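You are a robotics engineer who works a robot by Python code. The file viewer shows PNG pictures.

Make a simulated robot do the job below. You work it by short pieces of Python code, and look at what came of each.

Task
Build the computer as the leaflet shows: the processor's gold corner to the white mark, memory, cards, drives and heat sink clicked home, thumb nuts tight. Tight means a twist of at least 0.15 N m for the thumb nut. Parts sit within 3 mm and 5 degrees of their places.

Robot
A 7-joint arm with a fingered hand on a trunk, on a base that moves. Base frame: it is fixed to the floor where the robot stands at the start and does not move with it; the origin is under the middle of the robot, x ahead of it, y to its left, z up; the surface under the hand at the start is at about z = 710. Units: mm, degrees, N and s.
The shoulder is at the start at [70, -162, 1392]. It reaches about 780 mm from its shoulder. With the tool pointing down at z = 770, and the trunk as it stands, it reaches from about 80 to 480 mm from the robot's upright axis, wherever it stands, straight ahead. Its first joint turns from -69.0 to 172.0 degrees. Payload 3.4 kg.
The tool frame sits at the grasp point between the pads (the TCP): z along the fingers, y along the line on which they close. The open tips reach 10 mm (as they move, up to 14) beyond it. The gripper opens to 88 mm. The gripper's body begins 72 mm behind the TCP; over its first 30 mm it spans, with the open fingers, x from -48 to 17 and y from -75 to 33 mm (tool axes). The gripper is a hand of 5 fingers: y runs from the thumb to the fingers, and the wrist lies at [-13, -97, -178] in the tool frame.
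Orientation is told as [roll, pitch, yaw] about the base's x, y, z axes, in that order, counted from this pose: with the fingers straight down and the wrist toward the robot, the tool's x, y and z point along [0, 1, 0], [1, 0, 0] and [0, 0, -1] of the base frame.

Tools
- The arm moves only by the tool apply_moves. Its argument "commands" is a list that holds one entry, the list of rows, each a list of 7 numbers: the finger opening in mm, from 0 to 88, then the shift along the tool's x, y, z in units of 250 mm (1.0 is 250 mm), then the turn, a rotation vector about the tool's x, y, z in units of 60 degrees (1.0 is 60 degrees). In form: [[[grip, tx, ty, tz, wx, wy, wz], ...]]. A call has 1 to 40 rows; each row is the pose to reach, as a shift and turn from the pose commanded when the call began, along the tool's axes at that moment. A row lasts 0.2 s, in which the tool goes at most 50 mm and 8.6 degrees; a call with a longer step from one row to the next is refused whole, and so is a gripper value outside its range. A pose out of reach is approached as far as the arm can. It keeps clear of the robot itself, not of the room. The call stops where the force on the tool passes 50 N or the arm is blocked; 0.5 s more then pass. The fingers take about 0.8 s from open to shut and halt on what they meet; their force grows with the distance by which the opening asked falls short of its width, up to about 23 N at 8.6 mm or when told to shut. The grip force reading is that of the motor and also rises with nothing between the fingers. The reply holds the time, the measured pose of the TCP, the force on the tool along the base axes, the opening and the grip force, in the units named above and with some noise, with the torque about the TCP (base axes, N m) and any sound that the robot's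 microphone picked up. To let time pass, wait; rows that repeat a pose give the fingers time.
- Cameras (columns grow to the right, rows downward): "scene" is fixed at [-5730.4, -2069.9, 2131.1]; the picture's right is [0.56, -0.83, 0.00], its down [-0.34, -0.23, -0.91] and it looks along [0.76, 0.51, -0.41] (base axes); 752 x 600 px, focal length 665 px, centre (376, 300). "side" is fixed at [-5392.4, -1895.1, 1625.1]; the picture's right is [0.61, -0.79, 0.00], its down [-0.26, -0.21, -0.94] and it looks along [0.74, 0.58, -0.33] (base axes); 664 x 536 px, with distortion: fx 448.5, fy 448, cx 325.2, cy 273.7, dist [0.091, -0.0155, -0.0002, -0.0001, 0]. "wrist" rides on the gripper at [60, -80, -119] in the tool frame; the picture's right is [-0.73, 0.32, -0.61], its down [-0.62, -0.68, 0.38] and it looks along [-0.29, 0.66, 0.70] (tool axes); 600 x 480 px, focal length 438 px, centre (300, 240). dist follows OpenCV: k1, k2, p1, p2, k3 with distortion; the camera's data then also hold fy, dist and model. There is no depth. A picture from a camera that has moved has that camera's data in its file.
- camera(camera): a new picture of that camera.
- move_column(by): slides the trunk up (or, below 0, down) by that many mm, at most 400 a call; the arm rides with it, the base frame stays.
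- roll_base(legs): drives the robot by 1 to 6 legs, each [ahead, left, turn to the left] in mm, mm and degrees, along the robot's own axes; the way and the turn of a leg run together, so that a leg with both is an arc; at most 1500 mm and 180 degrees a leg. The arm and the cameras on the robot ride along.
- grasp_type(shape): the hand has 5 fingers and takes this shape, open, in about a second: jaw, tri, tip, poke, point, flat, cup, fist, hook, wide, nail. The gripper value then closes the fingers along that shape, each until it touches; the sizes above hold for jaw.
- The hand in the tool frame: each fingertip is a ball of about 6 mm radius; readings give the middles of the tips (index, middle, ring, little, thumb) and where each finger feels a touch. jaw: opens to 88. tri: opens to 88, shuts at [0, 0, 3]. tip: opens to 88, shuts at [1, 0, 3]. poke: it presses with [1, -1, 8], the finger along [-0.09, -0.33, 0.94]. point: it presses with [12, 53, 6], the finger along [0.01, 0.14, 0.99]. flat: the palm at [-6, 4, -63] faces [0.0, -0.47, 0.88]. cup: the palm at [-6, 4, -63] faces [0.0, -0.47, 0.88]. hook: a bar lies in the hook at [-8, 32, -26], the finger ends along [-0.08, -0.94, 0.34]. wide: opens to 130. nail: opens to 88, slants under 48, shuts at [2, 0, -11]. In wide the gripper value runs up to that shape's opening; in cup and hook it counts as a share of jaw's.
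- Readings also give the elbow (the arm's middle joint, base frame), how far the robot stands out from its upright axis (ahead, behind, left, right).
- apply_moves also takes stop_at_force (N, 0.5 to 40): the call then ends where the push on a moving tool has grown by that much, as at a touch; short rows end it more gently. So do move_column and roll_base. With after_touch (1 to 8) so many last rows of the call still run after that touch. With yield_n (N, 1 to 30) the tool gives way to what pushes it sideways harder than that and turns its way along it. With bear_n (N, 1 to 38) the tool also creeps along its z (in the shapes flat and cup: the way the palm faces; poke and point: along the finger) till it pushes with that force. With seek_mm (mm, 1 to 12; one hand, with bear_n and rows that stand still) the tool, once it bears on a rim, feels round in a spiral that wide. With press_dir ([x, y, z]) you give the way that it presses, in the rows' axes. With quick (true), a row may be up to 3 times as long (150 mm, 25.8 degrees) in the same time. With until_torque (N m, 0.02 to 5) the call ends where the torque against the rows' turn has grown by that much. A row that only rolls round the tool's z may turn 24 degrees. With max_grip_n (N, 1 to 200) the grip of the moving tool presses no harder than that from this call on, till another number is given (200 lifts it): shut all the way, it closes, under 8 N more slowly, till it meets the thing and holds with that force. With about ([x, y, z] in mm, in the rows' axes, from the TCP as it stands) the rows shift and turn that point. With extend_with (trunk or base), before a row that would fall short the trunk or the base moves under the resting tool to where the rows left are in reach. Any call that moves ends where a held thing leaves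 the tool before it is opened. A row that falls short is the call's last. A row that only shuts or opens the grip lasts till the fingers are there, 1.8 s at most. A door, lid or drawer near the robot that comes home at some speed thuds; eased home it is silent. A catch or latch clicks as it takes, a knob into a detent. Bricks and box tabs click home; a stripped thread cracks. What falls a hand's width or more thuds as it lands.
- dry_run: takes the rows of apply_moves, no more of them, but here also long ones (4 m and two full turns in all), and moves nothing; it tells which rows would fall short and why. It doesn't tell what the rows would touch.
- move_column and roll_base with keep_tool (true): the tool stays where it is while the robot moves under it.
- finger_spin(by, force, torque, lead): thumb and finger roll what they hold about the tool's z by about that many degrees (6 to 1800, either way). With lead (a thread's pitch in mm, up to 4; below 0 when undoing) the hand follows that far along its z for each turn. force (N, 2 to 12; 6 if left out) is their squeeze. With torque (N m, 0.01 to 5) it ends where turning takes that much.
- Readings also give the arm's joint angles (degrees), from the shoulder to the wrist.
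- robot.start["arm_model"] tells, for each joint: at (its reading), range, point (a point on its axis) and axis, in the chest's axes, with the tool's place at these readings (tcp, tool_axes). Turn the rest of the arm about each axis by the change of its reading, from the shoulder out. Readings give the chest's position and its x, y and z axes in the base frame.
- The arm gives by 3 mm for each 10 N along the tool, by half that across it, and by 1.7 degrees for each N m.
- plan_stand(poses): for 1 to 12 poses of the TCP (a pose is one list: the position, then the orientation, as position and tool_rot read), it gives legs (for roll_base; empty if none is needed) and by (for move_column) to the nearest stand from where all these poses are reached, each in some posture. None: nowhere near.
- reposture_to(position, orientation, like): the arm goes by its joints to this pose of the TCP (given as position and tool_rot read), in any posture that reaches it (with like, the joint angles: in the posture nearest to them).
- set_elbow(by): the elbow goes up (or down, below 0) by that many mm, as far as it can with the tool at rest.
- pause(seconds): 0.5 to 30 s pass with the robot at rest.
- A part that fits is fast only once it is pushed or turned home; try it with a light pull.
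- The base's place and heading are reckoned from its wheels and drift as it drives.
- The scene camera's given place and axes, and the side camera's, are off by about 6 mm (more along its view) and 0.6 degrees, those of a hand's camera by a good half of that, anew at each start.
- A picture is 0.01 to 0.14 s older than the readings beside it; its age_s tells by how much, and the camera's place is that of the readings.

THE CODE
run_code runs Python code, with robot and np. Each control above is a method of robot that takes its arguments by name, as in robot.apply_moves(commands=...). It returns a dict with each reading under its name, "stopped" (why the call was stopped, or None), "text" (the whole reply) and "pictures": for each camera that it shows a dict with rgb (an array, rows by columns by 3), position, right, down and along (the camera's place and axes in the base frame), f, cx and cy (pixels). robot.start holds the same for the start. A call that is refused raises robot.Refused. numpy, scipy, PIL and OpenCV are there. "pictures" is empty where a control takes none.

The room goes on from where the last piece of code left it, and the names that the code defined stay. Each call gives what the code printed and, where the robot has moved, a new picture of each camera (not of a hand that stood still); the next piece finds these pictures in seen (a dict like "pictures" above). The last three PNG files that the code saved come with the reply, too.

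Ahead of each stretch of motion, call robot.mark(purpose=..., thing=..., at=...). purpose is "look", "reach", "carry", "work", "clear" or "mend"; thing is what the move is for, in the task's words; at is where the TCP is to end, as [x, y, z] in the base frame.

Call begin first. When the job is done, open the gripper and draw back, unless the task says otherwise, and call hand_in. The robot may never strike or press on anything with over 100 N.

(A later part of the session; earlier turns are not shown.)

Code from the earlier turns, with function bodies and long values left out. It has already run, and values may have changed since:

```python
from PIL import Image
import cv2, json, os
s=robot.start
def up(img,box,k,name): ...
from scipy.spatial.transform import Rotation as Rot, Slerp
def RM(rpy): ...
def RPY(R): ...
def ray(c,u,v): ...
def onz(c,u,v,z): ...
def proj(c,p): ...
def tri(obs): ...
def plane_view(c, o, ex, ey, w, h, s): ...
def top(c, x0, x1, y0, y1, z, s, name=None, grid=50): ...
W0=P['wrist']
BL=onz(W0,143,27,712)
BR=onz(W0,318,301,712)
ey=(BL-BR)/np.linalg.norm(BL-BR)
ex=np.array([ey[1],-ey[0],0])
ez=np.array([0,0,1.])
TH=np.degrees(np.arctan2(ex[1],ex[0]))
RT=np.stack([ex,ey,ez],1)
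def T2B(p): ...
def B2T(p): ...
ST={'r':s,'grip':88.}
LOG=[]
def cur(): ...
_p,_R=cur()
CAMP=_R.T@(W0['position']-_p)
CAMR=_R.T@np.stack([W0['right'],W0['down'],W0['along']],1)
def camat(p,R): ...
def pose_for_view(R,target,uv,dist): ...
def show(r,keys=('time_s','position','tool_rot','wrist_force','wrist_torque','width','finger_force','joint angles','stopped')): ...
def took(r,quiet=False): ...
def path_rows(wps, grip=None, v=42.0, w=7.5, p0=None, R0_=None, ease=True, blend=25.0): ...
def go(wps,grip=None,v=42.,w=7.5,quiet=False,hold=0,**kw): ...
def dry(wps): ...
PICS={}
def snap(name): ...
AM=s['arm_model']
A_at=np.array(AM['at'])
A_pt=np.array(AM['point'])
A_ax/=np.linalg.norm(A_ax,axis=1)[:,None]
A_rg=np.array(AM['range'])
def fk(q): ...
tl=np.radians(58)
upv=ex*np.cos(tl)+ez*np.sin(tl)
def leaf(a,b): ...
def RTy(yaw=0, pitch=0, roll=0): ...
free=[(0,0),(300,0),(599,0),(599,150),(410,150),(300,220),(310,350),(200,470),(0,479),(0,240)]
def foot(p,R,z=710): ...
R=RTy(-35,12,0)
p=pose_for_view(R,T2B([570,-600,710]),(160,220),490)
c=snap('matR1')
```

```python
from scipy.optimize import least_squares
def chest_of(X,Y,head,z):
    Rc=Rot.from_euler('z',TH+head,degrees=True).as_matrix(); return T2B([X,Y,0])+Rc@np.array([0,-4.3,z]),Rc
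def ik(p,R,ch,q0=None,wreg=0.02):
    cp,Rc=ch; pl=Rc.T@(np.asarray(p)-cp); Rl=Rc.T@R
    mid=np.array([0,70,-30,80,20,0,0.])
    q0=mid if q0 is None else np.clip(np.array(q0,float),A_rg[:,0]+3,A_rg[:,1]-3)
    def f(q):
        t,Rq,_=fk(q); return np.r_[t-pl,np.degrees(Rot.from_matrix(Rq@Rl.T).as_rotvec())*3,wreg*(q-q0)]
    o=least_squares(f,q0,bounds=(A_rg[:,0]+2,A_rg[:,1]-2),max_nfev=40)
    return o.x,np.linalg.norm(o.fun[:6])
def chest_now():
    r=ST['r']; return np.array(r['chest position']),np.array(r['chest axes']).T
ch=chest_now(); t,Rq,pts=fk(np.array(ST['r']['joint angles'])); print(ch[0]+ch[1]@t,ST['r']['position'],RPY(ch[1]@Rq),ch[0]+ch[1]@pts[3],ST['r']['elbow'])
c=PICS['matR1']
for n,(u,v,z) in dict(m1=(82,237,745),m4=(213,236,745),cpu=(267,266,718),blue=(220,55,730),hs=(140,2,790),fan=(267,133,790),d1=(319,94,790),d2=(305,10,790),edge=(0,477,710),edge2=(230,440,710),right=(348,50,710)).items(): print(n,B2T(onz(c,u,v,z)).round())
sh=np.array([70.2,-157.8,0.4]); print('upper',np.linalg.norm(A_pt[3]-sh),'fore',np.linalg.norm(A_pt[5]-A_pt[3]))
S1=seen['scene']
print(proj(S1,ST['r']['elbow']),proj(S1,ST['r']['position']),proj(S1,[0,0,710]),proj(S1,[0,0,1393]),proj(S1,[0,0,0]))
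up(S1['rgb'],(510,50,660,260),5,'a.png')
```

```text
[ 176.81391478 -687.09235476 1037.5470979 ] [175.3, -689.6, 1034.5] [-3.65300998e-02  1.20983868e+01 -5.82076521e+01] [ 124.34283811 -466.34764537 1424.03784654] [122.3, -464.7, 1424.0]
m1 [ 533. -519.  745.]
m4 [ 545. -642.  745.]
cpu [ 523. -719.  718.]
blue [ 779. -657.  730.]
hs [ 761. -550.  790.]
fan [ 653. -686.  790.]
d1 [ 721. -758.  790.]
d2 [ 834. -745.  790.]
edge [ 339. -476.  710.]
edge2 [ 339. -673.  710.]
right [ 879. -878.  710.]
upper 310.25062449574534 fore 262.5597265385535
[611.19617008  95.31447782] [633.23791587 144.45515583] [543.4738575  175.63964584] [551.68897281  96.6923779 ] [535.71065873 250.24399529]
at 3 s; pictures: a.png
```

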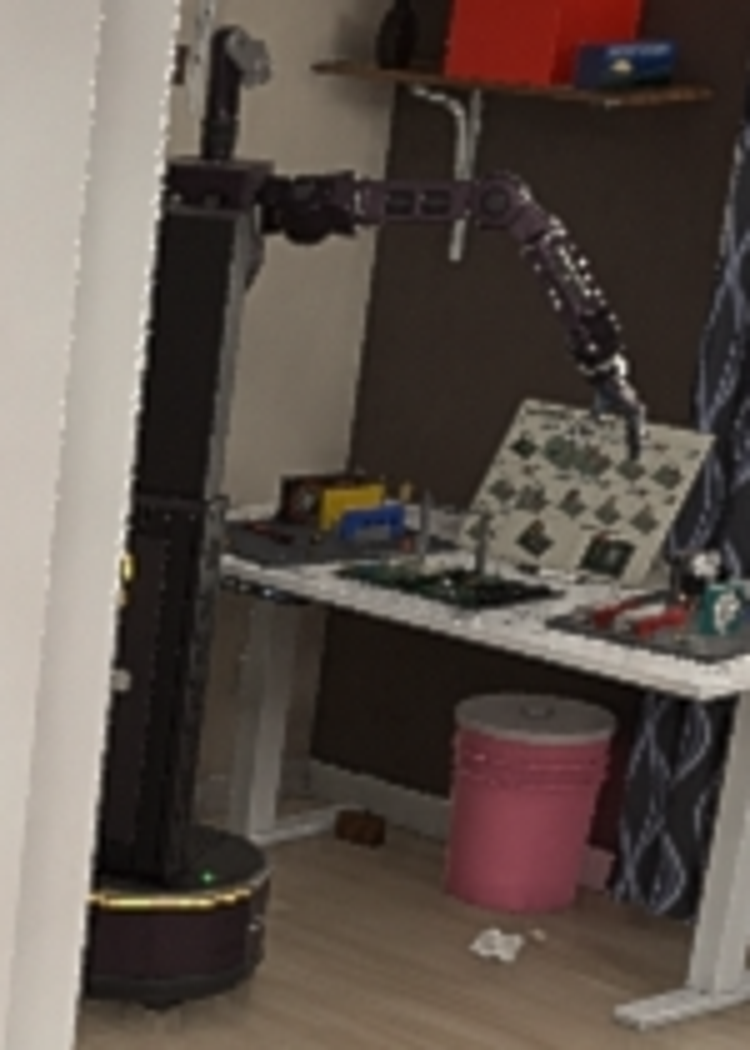

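```python
import time
poses={'m1':([533,-519,745],90),'m4':([545,-642,745],90),'cpu':([523,-719,720],90),'blue':([779,-657,730],45),'hs':([761,-550,790],90),'fan':([653,-686,790],90),'d1':([721,-758,790],90),'d2':([834,-745,790],90),
'slotL':([550,-190,750],90),'sock':([550,-240,730],90),'sockUp':([550,-240,900],90),'chip':([480,-190,730],90),'bay':([500,-360,790],90),'nutN':([480,-240,750],90)}
def score(X,Y,head,z,poses=poses,verbose=False):
    ch=chest_of(X,Y,head,z); out={}
    for k,(p,yw) in poses.items():
        R=RTy(yw); pw=T2B(p)+R@np.array([-12,-97,-178.]); d=np.linalg.norm(pw-(ch[0]+ch[1]@sh))
        out[k]=int(d)
    return out
for a in [(160,-450,0,1100),(160,-450,30,1100),(160,-480,45,1100),(160,-520,60,1100),(165,-560,60,1100),(165,-560,45,1100)]:
    print(a,score(*a))
for a in [(160,-480,30,1150),(160,-520,45,1150)]:
    ch=chest_of(*a); print(a)
    for k,(p,yw) in poses.items():
        q,e=ik(T2B(p),RTy(yw),ch); el=B2T(ch[0]+ch[1]@fk(q)[2][3]); print(k,q.round(),round(e,1),el.round())
```

```text
(160, -450, 0, 1100) {'m1': 361, 'm4': 392, 'cpu': 418, 'blue': 539, 'hs': 559, 'fan': 485, 'd1': 573, 'd2': 670, 'slotL': 495, 'sock': 472, 'sockUp': 431, 'chip': 459, 'bay': 347, 'nutN': 417}
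(160, -450, 30, 1100) {'m1': 307, 'm4': 361, 'cpu': 404, 'blue': 492, 'hs': 497, 'fan': 448, 'd1': 541, 'd2': 629, 'slotL': 411, 'sock': 390, 'sockUp': 340, 'chip': 380, 'bay': 267, 'nutN': 336}
(160, -480, 45, 1100) {'m1': 291, 'm4': 351, 'cpu': 398, 'blue': 478, 'hs': 478, 'fan': 436, 'd1': 529, 'd2': 614, 'slotL': 390, 'sock': 369, 'sockUp': 316, 'chip': 362, 'bay': 246, 'nutN': 317}
(160, -520, 60, 1100) {'m1': 284, 'm4': 346, 'cpu': 395, 'blue': 470, 'hs': 469, 'fan': 430, 'd1': 524, 'd2': 607, 'slotL': 381, 'sock': 360, 'sockUp': 305, 'chip': 354, 'bay': 235, 'nutN': 309}
(165, -560, 60, 1100) {'m1': 273, 'm4': 321, 'cpu': 366, 'blue': 451, 'hs': 457, 'fan': 404, 'd1': 497, 'd2': 584, 'slotL': 405, 'sock': 381, 'sockUp': 329, 'chip': 382, 'bay': 249, 'nutN': 334}
(165, -560, 45, 1100) {'m1': 279, 'm4': 310, 'cpu': 346, 'blue': 448, 'hs': 463, 'fan': 393, 'd1': 483, 'd2': 575, 'slotL': 445, 'sock': 417, 'sockUp': 370, 'chip': 421, 'bay': 281, 'nutN': 373}
(160, -480, 30, 1150)
m1 [ -13.   70.  -26.  120. -109.   36.  147.] 0.2 [ 444. -833. 1029.]
m4 [-48. 102. -20. 110.  18.  16.  29.] 0.0 [ 503. -821. 1166.]
cpu [-24.  96. -51.  99.  15.  27.  22.] 0.0 [ 474. -844. 1152.]
blue [  9.  60. -18.  68.  88. -41. -40.] 0.1 [ 478. -789.  996.]
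hs [ 56.  64. -76.  66. -57.  54. 102.] 0.0 [ 552. -748. 1067.]
fan [-12.  92. -30.  87. -33.  43.  78.] 0.1 [ 476. -842. 1140.]
d1 [-64. 107.  -0.  64.   6.  53.  49.] 18.8 [ 529. -796. 1164.]
d2 [ 57.  56. -56.  11. -65.  79.  64.] 36.5 [ 570. -711. 1059.]
slotL [ 38.  17. -57.  87.  46. -59.  -9.] 0.0 [ 508. -544.  922.]
sock [ 34.  25. -59.  93.  47. -55.  -9.] 0.1 [ 510. -594.  920.]
sockUp [ 67.  35. -76. 112.  64. -61.  15.] 0.1 [ 596. -596. 1053.]
chip [ 30.  14. -59.  95.  34. -61.  -1.] 0.0 [ 473. -548.  894.]
bay [ 24.  48. -53. 127.  46. -60.   3.] 0.0 [ 502. -719.  954.]
nutN [ 28.  24. -58. 108.  36. -64.   2.] 0.0 [ 484. -598.  900.]
(160, -520, 45, 1150)
m1 [-20.  88. -38. 124.  22. -12.  30.] 0.0 [ 549. -795. 1114.]
m4 [ -9. 101. -71. 114.  58.  21. -10.] 0.0 [ 552. -793. 1180.]
cpu [-22.  97. -73. 103.  57.  38. -13.] 0.0 [ 552. -796. 1159.]
blue [ 14.  86. -66.  75.  -3.  11.  91.] 0.1 [ 557. -786. 1108.]
hs [ 28.  80. -55.  75. -50.  46. 101.] 0.1 [ 572. -762. 1091.]
fan [-16. 106. -59.  93.  27.  38.  31.] 0.0 [ 561. -777. 1209.]
d1 [-21.  95. -49.  60.  10.  60.  46.] 0.0 [ 557. -790. 1151.]
d2 [ 43.  70. -78.  12. -26.  79.  61.] 24.1 [ 590. -716. 1057.]
slotL [ 35.  28. -51.  91.  44. -57.  -1.] 0.0 [ 539. -548.  929.]
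sock [ 29.  35. -51.  97.  45. -53.  -1.] 0.0 [ 540. -598.  928.]
sockUp [ 55.  46. -60. 116.  59. -67.  17.] 0.0 [ 610. -590. 1029.]
chip [ 28.  23. -52.  98.  32. -60.   7.] 0.0 [ 504. -549.  900.]
bay [ 17.  59. -49. 131.  39. -54.  17.] 0.1 [ 554. -715.  988.]
nutN [ 24.  32. -51. 111.  33. -63.  10.] 0.0 [ 518. -597.  908.]
at 3 s; pictures: none, as the robot has not moved
```

```python
from scipy.optimize import minimize
FREE=np.array([(5,5),(595,5),(595,150),(440,148),(400,165),(300,212),(298,245),(320,330),(295,385),(200,465),(5,475)],np.float32)
def fit_view(pts,ch,R_nom,q0,wrot=0.6,zmin=880,extra=None):
    pts=np.array(pts,float); cen=pts.mean(0)
    def unpack(x):
        R=Rot.from_rotvec(np.radians(x[3:])).as_matrix()@R_nom; return x[:3],R
    def cost(x):
        p,R=unpack(x); c=camat(p,R); uv=proj(c,pts)
        pen=sum(min(0,cv2.pointPolygonTest(FREE,(float(a),float(b)),True))**2 for a,b in uv)
        pw=p+R@np.array([-12,-97,-178.]); d=np.linalg.norm(pw-(ch[0]+ch[1]@sh))
        return np.linalg.norm(c['position']-cen)+0.2*pen+wrot*np.sum(x[3:]**2)/20+max(0,d-535)**2*0.5+max(0,zmin-p[2])**2
    x0=np.r_[pose_for_view(R_nom,cen,(170,190),400),0,0,0]
    o=minimize(cost,x0,method='Powell'); o=minimize(cost,o.x,method='Nelder-Mead',options=dict(maxiter=3000))
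    p,R=unpack(o.x); c=camat(p,R); q,e=ik(p,R,ch,q0)
    print('p',p.round(),'T',B2T(p).round(),'rpy',RPY(R).round(),'dist',np.linalg.norm(c['position']-cen).round(),'q',q.round(),round(e,1),proj(c,pts).round().tolist())
    return p,R
ch=chest_now(); ch=(ch[0]-[0,0,240],ch[1])
q0=ST['r']['joint angles']
LR=fit_view([leaf(245,5),leaf(412,5),leaf(412,272),leaf(245,272)],ch,RM([0,-10,0]),q0)
LL=fit_view([leaf(5,5),leaf(250,5),leaf(250,272),leaf(5,272)],ch,RM([0,-10,0]),q0)
nrm=np.cross(-ey,upv); print(B2T(nrm),(LR[0]-BL)@nrm,(LL[0]-BL)@nrm)
```

```text
p [ 521. -609.  886.] T [ 721. -351.  886.] rpy [  7. -24. -19.] dist 309.0 q [-64. 115.  -0.  62.  91.  23.  47.] 15.5 [[5.0, 306.0], [218.0, 451.0], [434.0, 152.0], [262.0, 3.0]]
p [ 555. -507.  880.] T [ 711. -244.  880.] rpy [ 17. -26.  -4.] dist 352.0 q [ 38.  69. -47.  53. -33.  31. 119.] 0.1 [[5.0, 233.0], [229.0, 442.0], [454.0, 150.0], [218.0, 3.0]]
[-8.48048096e-01 -2.13164158e-17  5.29919264e-01] 159.81984801843564 164.53606307667343
at 3 s; pictures: none, as the robot has not moved
```

```python
b=onz(W0,122,190,718)
for z in (780,790,800,810,820,830): print(z,proj(W0,[b[0],b[1],z]).round())
print(B2T(b))
LR=fit_view([leaf(245,5),leaf(412,5),leaf(412,272),leaf(245,272)],ch,RM([0,-10,0]),[20,80,-50,60,0,20,90],zmin=905)
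LL=fit_view([leaf(5,5),leaf(250,5),leaf(250,272),leaf(5,272)],ch,RM([0,-10,0]),[20,80,-50,60,0,20,90],zmin=905)
robot.mark(purpose='look',thing='leaflet',at=LR[0].tolist())
took(robot.move_column(by=-230,keep_tool=True))
print(ST['r']['chest position'],ST['r']['elbow'])
p,R=cur()
mid=((p+LR[0])/2+[0,0,25],Slerp([0,1],Rot.from_matrix([R,LR[1]]))(0.5).as_matrix())
dry([mid,LR,LL])
```

```text
780 [144. 159.]
790 [147. 153.]
800 [152. 148.]
810 [156. 141.]
820 [160. 135.]
830 [165. 129.]
[ 645.7335114  -183.71266392  718.        ]
p [ 529. -608.  905.] T [ 728. -346.  905.] rpy [  7. -20. -21.] dist 310.0 q [ 62.  76. -80.  53. -55.  18. 154.] 0.1 [[5.0, 321.0], [216.0, 452.0], [429.0, 154.0], [249.0, 4.0]]
p [ 558. -510.  905.] T [ 716. -246.  905.] rpy [ 19. -21.  -7.] dist 357.0 q [ 55.  72. -69.  53. -31.  32. 129.] 0.0 [[4.0, 249.0], [226.0, 444.0], [439.0, 150.0], [197.0, 3.0]]
{'time_s': 7.0, 'position': [174.3, -688.6, 1036.0], 'tool_rot': [0.0, 12.2, -58.3], 'wrist_force': [-0.9, 0.1, -0.3], 'wrist_torque': [-0.01, -0.04, 0.01], 'width': 87.5, 'finger_force': 0.0, 'joint angles': [-29.6, 134.2, -85.4, 73.8, 53.5, 46.0, 122.8], 'stopped': None}
[0.1, -3.0, 1162.7] [167.6, -404.1, 1330.7]
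would fall short: row 11, 12, 13, 14 (row 11: joint 1 at its end (1 is at the shoulder); short by 29.0 mm and 6.0 degrees; another posture of the arm reaches the last pose; with extend_with the robot looks for a place from which the rows are in reach)
fingertips at the last pose, as now bent (base frame): [[606.0, -512.0, 921.0], [607.0, -526.0, 916.0], [606.0, -540.0, 914.0], [599.0, -557.0, 924.0], [514.0, -507.0, 884.0]]
at 7 s; pictures: scene, wrist, side
```

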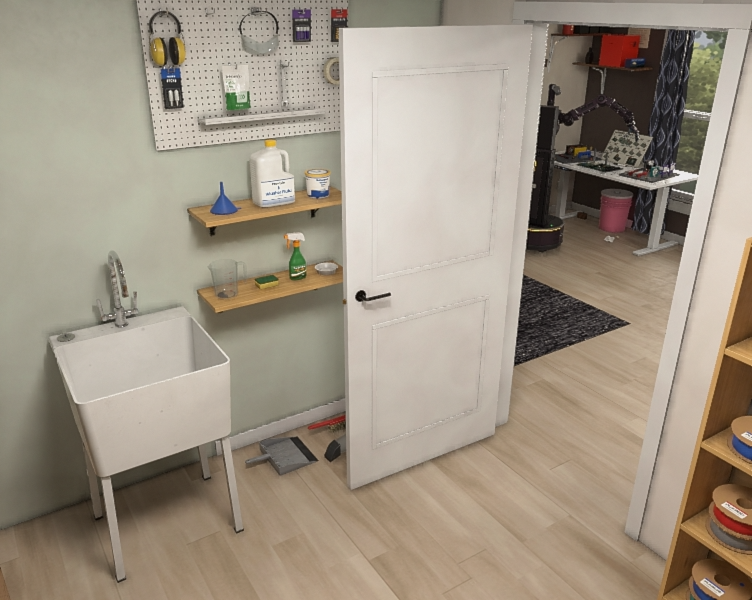

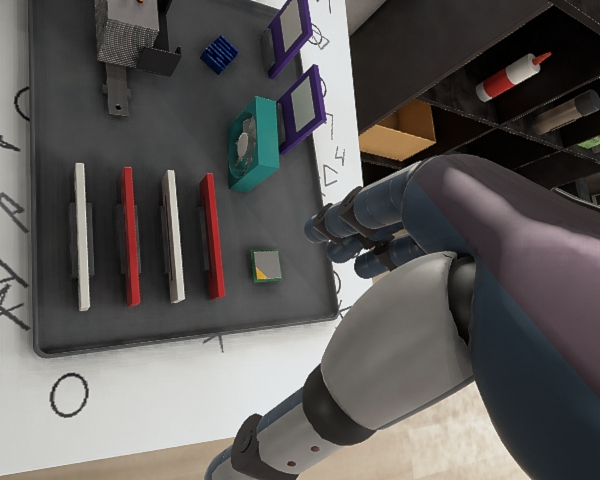

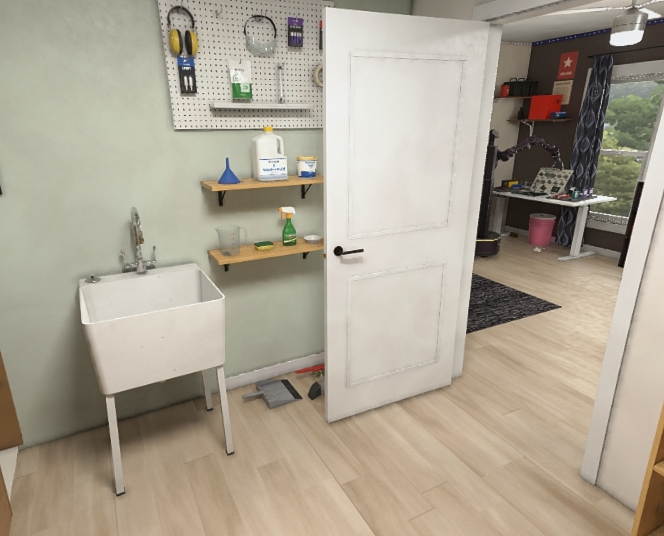

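```python
def ik_q1(p,R,ch,q1,q0):
    cp,Rc=ch; pl=Rc.T@(np.asarray(p)-cp); Rl=Rc.T@R
    q0=np.clip(np.array(q0,float),A_rg[:,0]+3,A_rg[:,1]-3); q0[0]=q1
    def f(q):
        t,Rq,_=fk(q); return np.r_[t-pl,np.degrees(Rot.from_matrix(Rq@Rl.T).as_rotvec())*3,(q[0]-q1)*0.5]
    o=least_squares(f,q0,bounds=(A_rg[:,0]+2,A_rg[:,1]-2),max_nfev=60); return o.x,np.linalg.norm(o.fun[:6])
def jpath(q0,q1,ch,n=8):
    for t in np.linspace(0,1,n+1):
        q=np.array(q0)*(1-t)+np.array(q1)*t; p,R,pts=fk(q); print(B2T(ch[0]+ch[1]@p).round(),RPY(ch[1]@R).round(),'elbow',B2T(ch[0]+ch[1]@pts[3]).round())
ch=chest_now()
for q1 in (0,20,40,60):
    q,e=ik_q1(*LR,ch,q1,[20,80,-50,60,-20,20,120]); print(q.round(),e, B2T(ch[0]+ch[1]@fk(q)[2][3]).round())
q,e=ik_q1(*LR,ch,35,[20,80,-50,60,-20,20,120]); qLR=q
jpath(ST['r']['joint angles'],q,ch)
```

```text
[  24.   60.    0.   54. -106.   39.  162.] 4.383449057356815 [ 317. -330. 1035.]
[  27.   60.    0.   52. -106.   40.  160.] 1.216119398466556 [ 322. -326. 1035.]
[ 40.  72. -44.  51. -75.  25. 159.] 5.991465368122581e-13 [ 325. -348. 1089.]
[ 60.  75. -78.  51. -52.  18. 150.] 3.156057217972146e-13 [ 331. -350. 1115.]
[ 433. -559. 1037.] [ -0.  12. -58.] elbow [ 315. -302. 1331.]
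[ 426. -544.  981.] [  4.  18. -52.] elbow [ 293. -338. 1309.]
[ 435. -524.  933.] [  8.  21. -44.] elbow [ 276. -366. 1279.]
[ 460. -500.  894.] [ 11.  19. -37.] elbow [ 265. -386. 1243.]
[ 499. -473.  867.] [ 12.  15. -30.] elbow [ 262. -396. 1204.]
[ 550. -444.  853.] [ 12.   8. -25.] elbow [ 267. -397. 1166.]
[ 609. -413.  854.] [ 10.  -1. -22.] elbow [ 280. -388. 1130.]
[ 670. -380.  872.] [  9. -10. -21.] elbow [ 299. -371. 1100.]
[ 728. -346.  905.] [  7. -20. -21.] elbow [ 323. -346. 1078.]
at 7 s; pictures: none, as the robot has not moved
```

```python
q,e=ik_q1(*LR,ch,55,[55,74,-70,51,-58,20,150])
took(robot.reposture_to(position=LR[0].tolist(),orientation=RPY(LR[1]).tolist(),like=q.tolist()))
def snapavg(name,n=4):
    cs=[robot.camera(camera='wrist')['pictures']['wrist'] for i in range(n)]
    c=dict(cs[-1]); c['rgb']=np.clip(np.mean([x['rgb'].astype(float) for x in cs],0).round(),0,255).astype(np.uint8)
    for k in ('position','right','down','along'): c[k]=np.mean([x[k] for x in cs],0)
    c['tcp']=np.array(ST['r']['position']); c['rot']=ST['r']['tool_rot']; PICS[name]=c; return c
c=snapavg('leafR')
Image.fromarray(plane_view(c,leaf(160,290),-ey,-upv,270,300,4)).save('a.png')
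```

```text
{'time_s': 10.0, 'position': [530.9, -606.8, 904.5], 'tool_rot': [7.7, -19.6, -21.1], 'wrist_force': [-0.1, 1.0, 0.1], 'wrist_torque': [-0.05, -0.05, -0.02], 'width': 87.5, 'finger_force': 0.1, 'joint angles': [56.5, 75.6, -72.1, 52.7, -58.9, 18.9, 155.4], 'stopped': None}
at 10 s; pictures: scene, wrist, side, a.png
```

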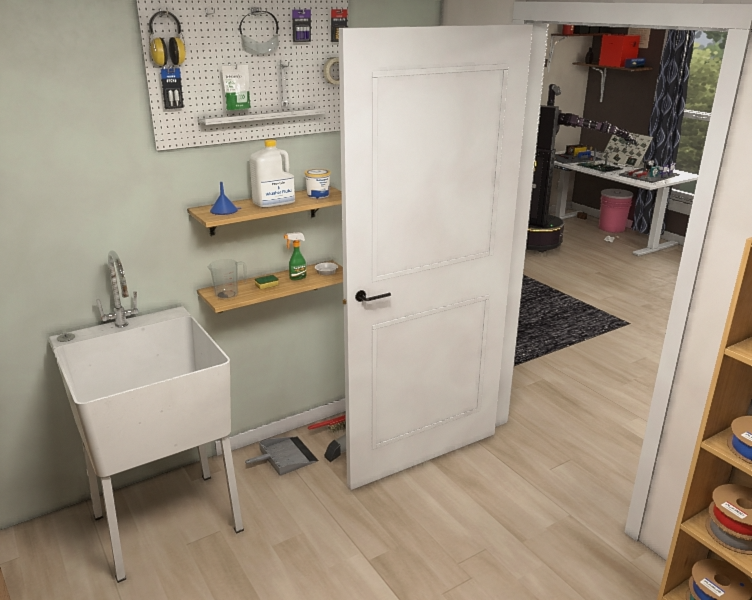

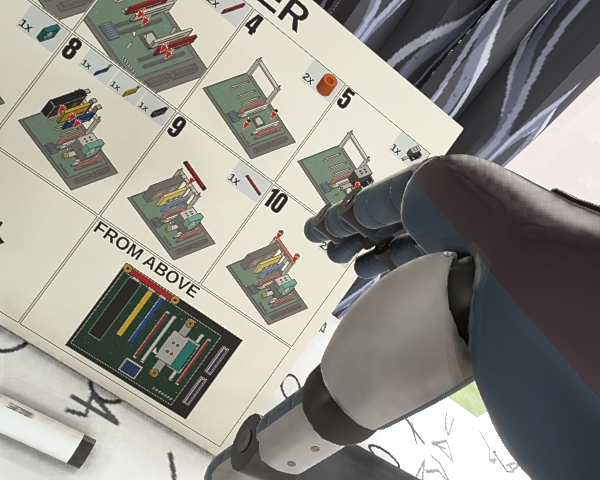

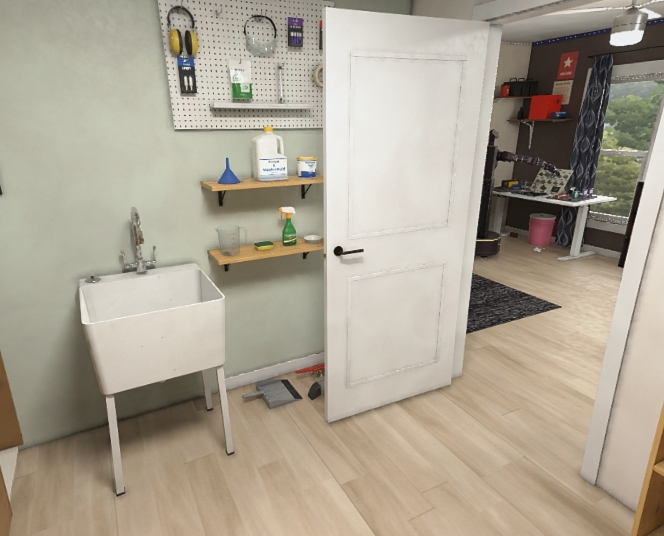

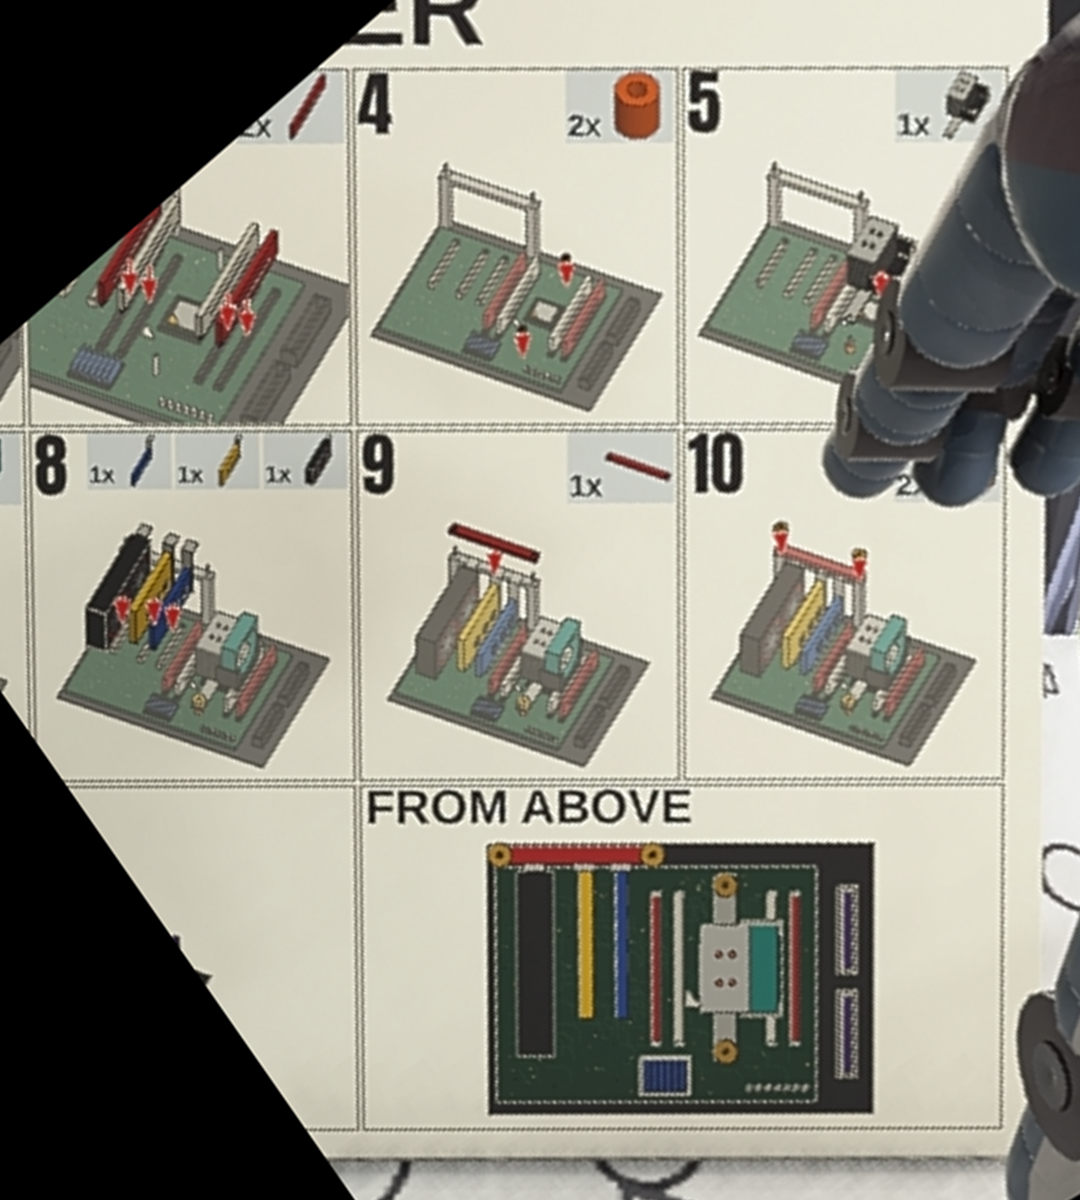

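```python
Image.fromarray(plane_view(c,leaf(270,85),-ey,-upv,115,80,10)).save('b.png')
LL=fit_view([leaf(5,10),leaf(200,10),leaf(200,278),leaf(5,278)],ch,RM([8,-15,-10]),ST['r']['joint angles'],zmin=905)
robot.mark(purpose='look',thing='leaflet',at=LL[0].tolist())
go([LL])
c=snapavg('leafL')
Image.fromarray(plane_view(c,leaf(-5,320),-ey,-upv,270,325,4)).save('a.png')
```

```text
p [ 610. -467.  905.] T [ 746. -186.  905.] rpy [ 16. -20.  -7.] dist 318.0 q [ 59.  64. -68.  53. -56.  26. 149.] 0.0 [[5.0, 282.0], [203.0, 464.0], [446.0, 149.0], [232.0, 3.0]]
{'time_s': 12.1, 'position': [609.0, -467.7, 903.1], 'tool_rot': [15.7, -19.8, -7.6], 'wrist_force': [1.0, -0.2, -0.4], 'wrist_torque': [-0.02, 0.03, -0.01], 'width': 87.5, 'finger_force': 0.1, 'joint angles': [59.7, 64.6, -69.3, 55.3, -57.0, 24.8, 150.9], 'stopped': None}
   | joints allow a turn about the tool's z of: [0.0, -20.0]
   err [-1.1 -0.4 -1.8]
at 12 s; pictures: scene, wrist, side, b.png, a.png
```

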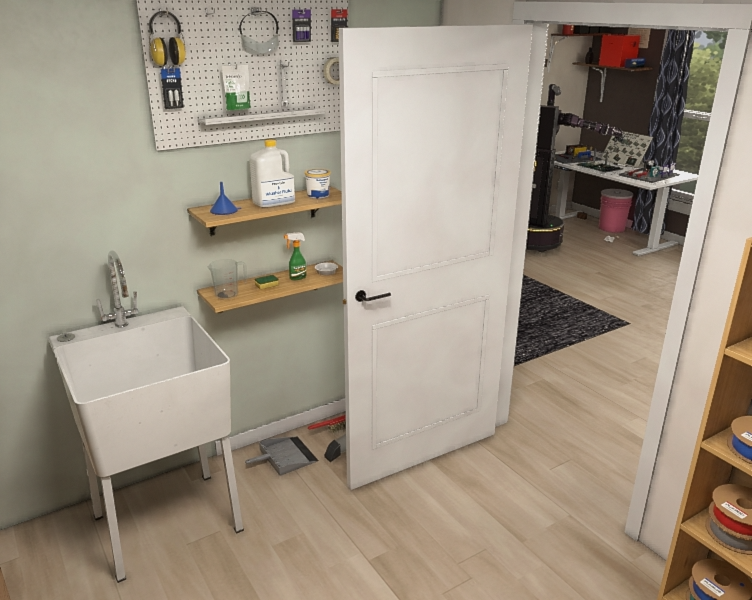

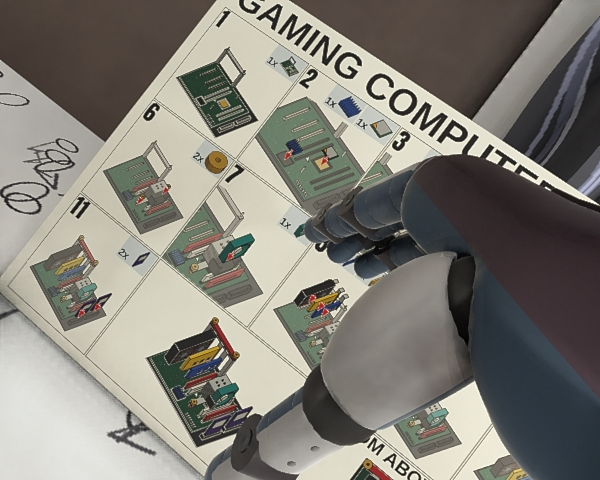

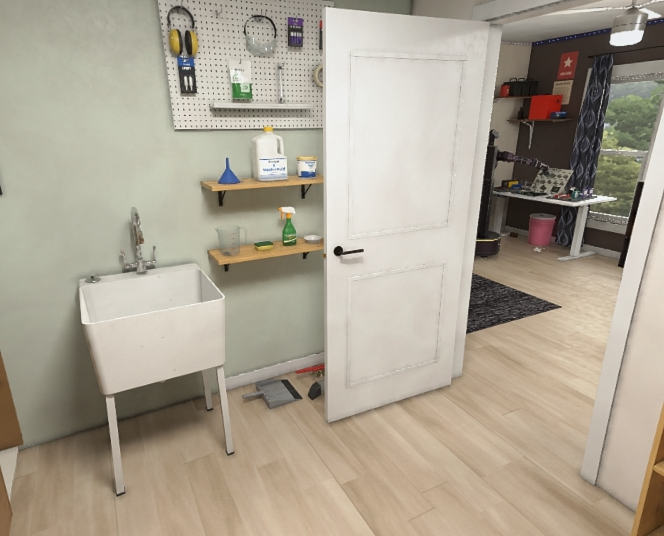

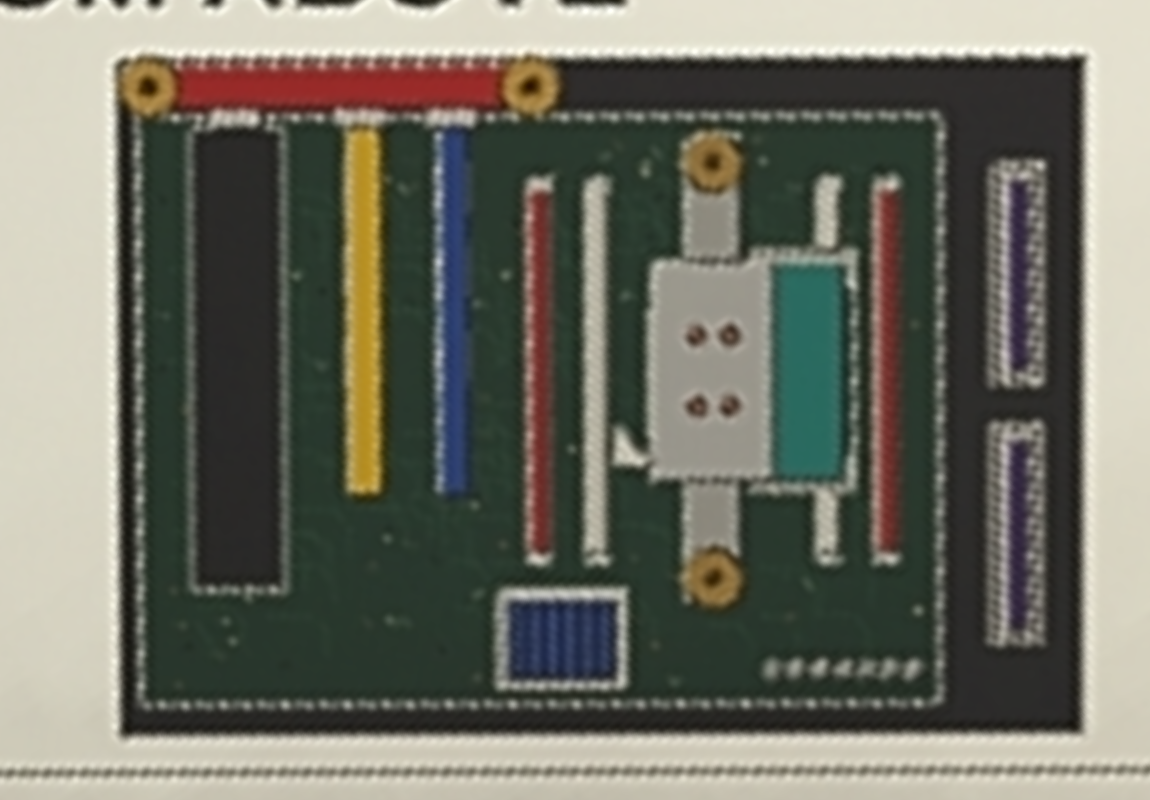

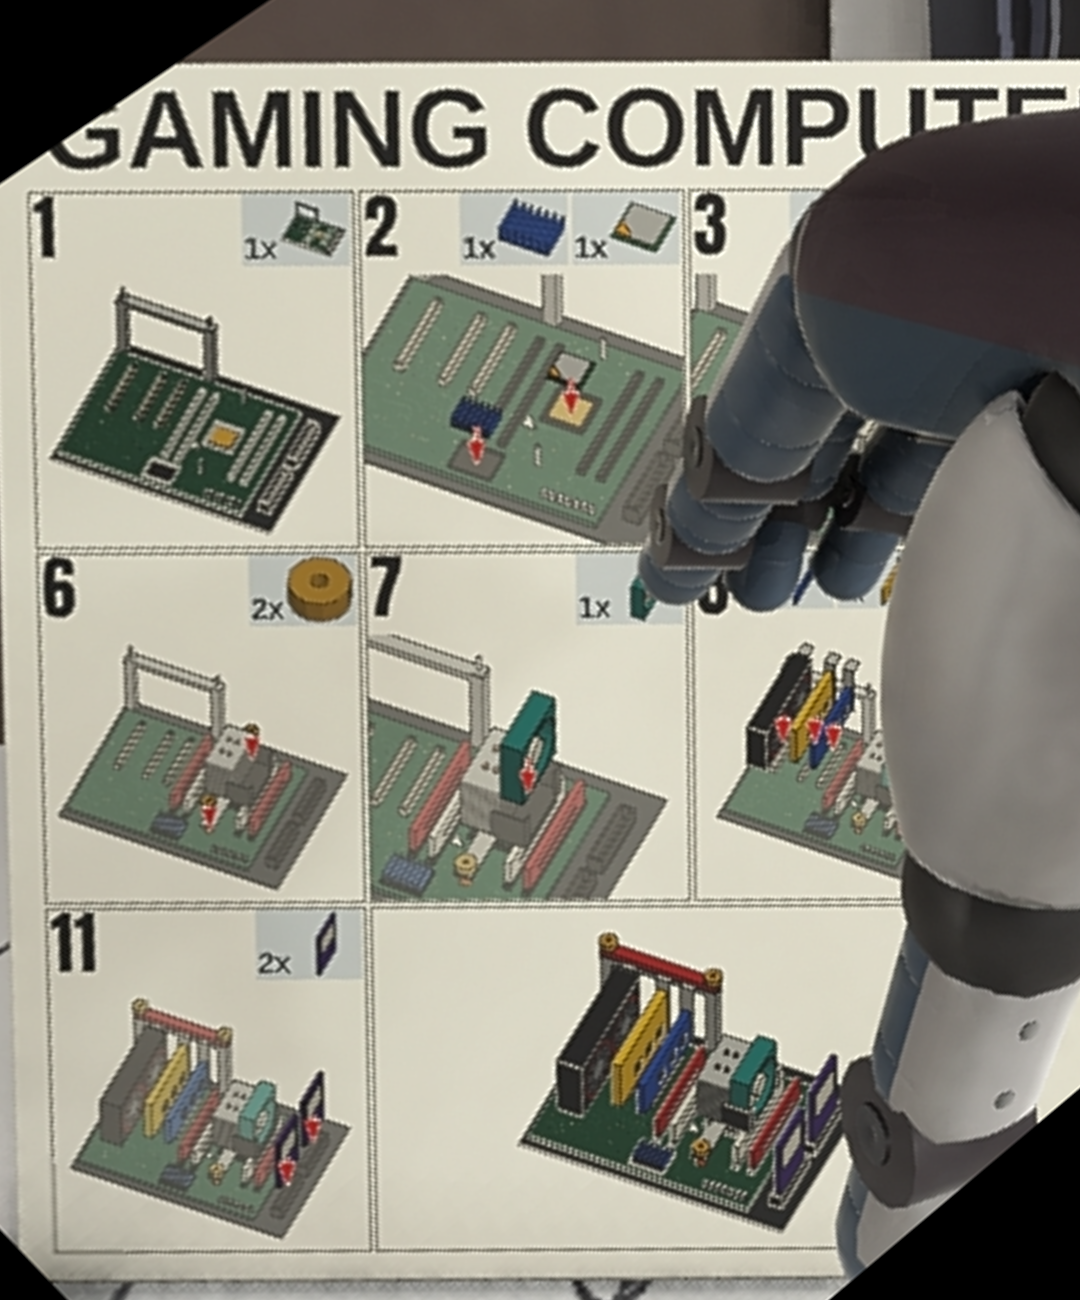

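```python
for k,c in PICS.items():
    R=RM(c['rot']); print(k,(R.T@(c['position']-c['tcp'])).round(2),np.degrees(Rot.from_matrix(CAMR.T@R.T@np.stack([c['right'],c['down'],c['along']],1)).as_rotvec()).round(2))
r=robot.camera(camera='wrist'); print(r.keys(), r['text'])
for i in range(4):
    c=robot.camera(camera='wrist')['pictures']['wrist']; print(c['position'],c['along'],c['age_s'])
ch=chest_now()
bd=[T2B([445,-385,715]),T2B([445,-20,715]),T2B([665,-20,715]),T2B([665,-385,715])]
VB=fit_view(bd,ch,RTy(70,10,0),[30,60,-50,90,20,-30,30],zmin=930,wrot=0.3)
print(foot(*VB))
```

```text
matR1 [  62.05  -80.27 -118.3 ] [-0.06  0.18 -0.03]
leafR [  61.49  -79.59 -119.16] [-0.    0.31  0.05]
leafL [  61.68  -78.85 -118.69] [0.13 0.02 0.08]
dict_keys(['stopped', 'text', 'taken', 'pictures']) taken
[ 495.1 -425.   999.6] [ 0.8526 -0.2024 -0.4817] 0.084
[ 495.1 -425.   999.6] [ 0.8526 -0.2024 -0.4817] 0.084
[ 495.1 -425.   999.6] [ 0.8526 -0.2024 -0.4817] 0.084
[ 495.1 -425.   999.6] [ 0.8526 -0.2024 -0.4817] 0.084
p [ 336. -544.  942.] T [ 525. -366.  942.] rpy [ 4.  4. 27.] dist 414.0 q [ 58. 100. -74.  75. 130. -62. -62.] 0.0 [[4.0, 452.0], [5.0, 4.0], [233.0, 62.0], [297.0, 386.0]]
[[442.0, -12.0], [802.0, 137.0], [2438.0, 811.0], [1672.0, 5.0], [940.0, -96.0], [713.0, -216.0], [691.0, -355.0], [568.0, -429.0], [443.0, -400.0], [442.0, -241.0]]
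at 12 s; pictures: none, as the robot has not moved
```

```python
R=RTy(62,6,0); p=T2B([520,-335,965]); print(foot(p,R)); c=camat(p,R); print(proj(c,np.array(bd)).round())
q,e=ik(p,R,ch,ST['r']['joint angles']); print(q.round(),e)
for q1 in (20,40,60):
    q,e=ik_q1(p,R,ch,q1,[60,64,-69,90,-20,-20,60]); print(q.round(),e, B2T(ch[0]+ch[1]@fk(q)[2][3]).round())
r=dry([(p,R)])
```

```text
[[377.0, -22.0], [698.0, 202.0], [2230.0, 1270.0], [1710.0, 328.0], [906.0, 23.0], [698.0, -151.0], [711.0, -298.0], [599.0, -403.0], [459.0, -401.0], [424.0, -240.0]]
[[-20. 454.]
 [ 85.  30.]
 [280. 114.]
 [273. 443.]]
[ 60. 100. -69.  83. -56.  66. 116.] 0.007878698957548818
[ 20. 107. -44.  83. 142. -57. -73.] 4.2598810902031567e-13 [ 246. -398. 1234.]
[ 40. 102. -55.  83. 131. -62. -67.] 1.340133334439458e-13 [ 238. -407. 1206.]
[ 60. 100. -69.  83. -56.  66. 116.] 2.2039227813351145e-13 [ 234. -410. 1186.]
every row is in reach
fingertips at the last pose, as now bent (base frame): [[378.0, -481.0, 959.0], [388.0, -491.0, 958.0], [397.0, -502.0, 961.0], [405.0, -512.0, 977.0], [305.0, -546.0, 970.0]]
at 12 s; pictures: scene, wrist, side
```

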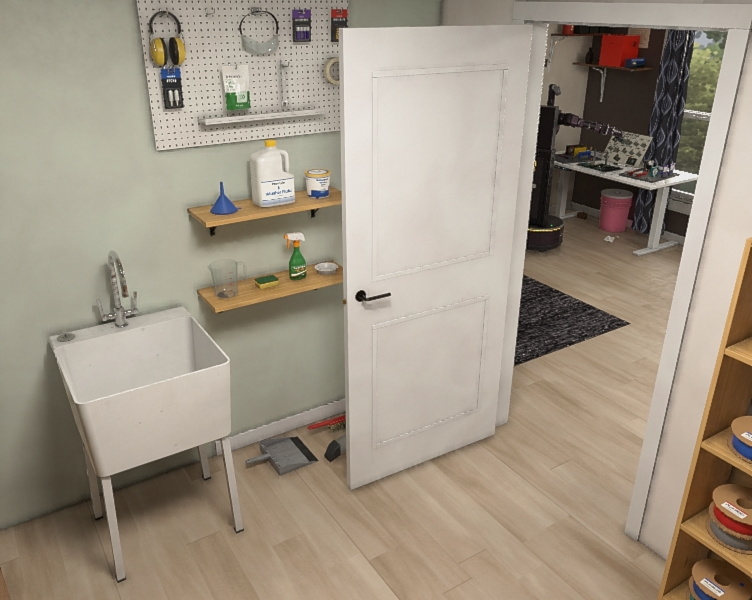

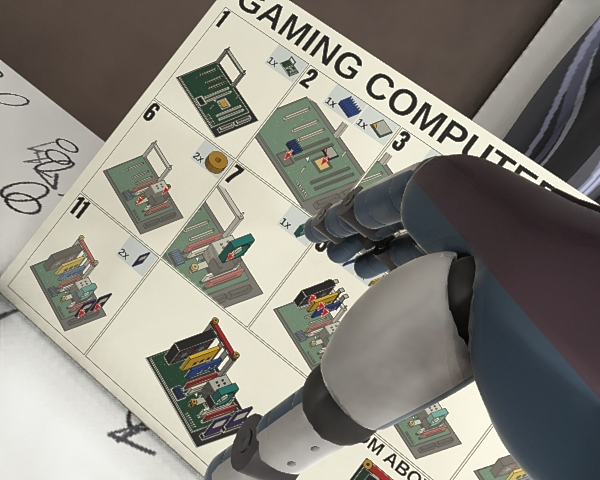

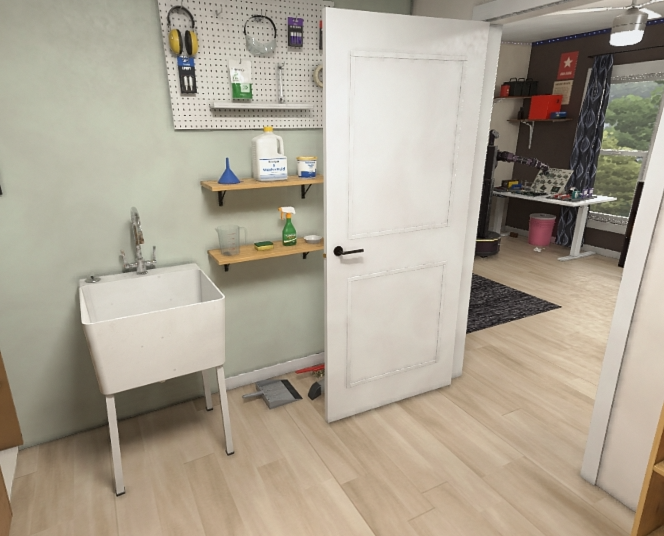

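```python
R=RTy(62,0,0); p=T2B([590,-60,985]); print(foot(p,R))
robot.mark(purpose='look',thing='parts on the left tray',at=p.tolist())
go([(p,R)])
c=snapavg('matL1')
def topT(c,X0,X1,Y0,Y1,z,s,name=None,grid=50):
    im=plane_view(c,T2B([X1,Y1,z]),-ey,-ex,Y1-Y0,X1-X0,s).copy()
    if grid:
        for x in np.arange(np.ceil(X0/grid)*grid,X1+.1,grid):
            r=int(round((X1-x)*s)); cv2.line(im,(0,r),(8,r),(255,0,255),1); cv2.putText(im,str(int(x)),(10,r+4),0,0.42,(255,0,255),1)
            for y in np.arange(np.ceil(Y0/grid)*grid,Y1+.1,grid):
                q=int(round((Y1-y)*s)); cv2.drawMarker(im,(q,r),(255,0,255),cv2.MARKER_CROSS,5,1)
        for y in np.arange(np.ceil(Y0/grid)*grid,Y1+.1,grid):
            q=int(round((Y1-y)*s)); cv2.line(im,(q,0),(q,8),(255,0,255),1); cv2.putText(im,str(int(y)),(q-16,20),0,0.42,(255,0,255),1)
    if name: Image.fromarray(im).save(name)
    return im
topT(c,400,900,-100,500,713,1.8,'a.png')
up(c['rgb'],(0,0,500,300),2,'b.png')
R=RTy(62,6,0); p=T2B([505,-345,960])
robot.mark(purpose='look',thing='board',at=p.tolist())
go([(p,R)])
c=snapavg('board1')
topT(c,420,690,-410,0,720,3,'c.png')
```

```text
[[454.0, 322.0], [850.0, 650.0], None, [2512.0, 1025.0], [1100.0, 416.0], [818.0, 180.0], [821.0, 10.0], [690.0, -105.0], [543.0, -102.0], [507.0, 70.0]]
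{'time_s': 14.5, 'position': [517.5, -289.6, 984.7], 'tool_rot': [-0.1, 0.1, 38.5], 'wrist_force': [0.5, -0.1, -0.4], 'wrist_torque': [-0.02, 0.0, 0.0], 'width': 87.5, 'finger_force': 0.0, 'joint angles': [81.0, 70.0, -77.7, 95.7, -83.6, 58.3, 164.4], 'stopped': None}
   | joints allow a turn about the tool's z of: [0.0, -40.0]
   err [ 0.2  0.4 -0.3]
{'time_s': 17.3, 'position': [324.7, -520.7, 960.3], 'tool_rot': [-0.1, 5.9, 38.6], 'wrist_force': [0.4, 0.8, -0.5], 'wrist_torque': [-0.04, 0.03, 0.01], 'width': 87.5, 'finger_force': 0.1, 'joint angles': [76.7, 102.6, -83.5, 84.7, -58.9, 67.8, 116.5], 'stopped': None}
   | joints allow a turn about the tool's z of: [40.0, -20.0]
   err [-1.1 -3.1  0.3]
at 17 s; pictures: scene, wrist, side, a.png, b.png, c.png
```

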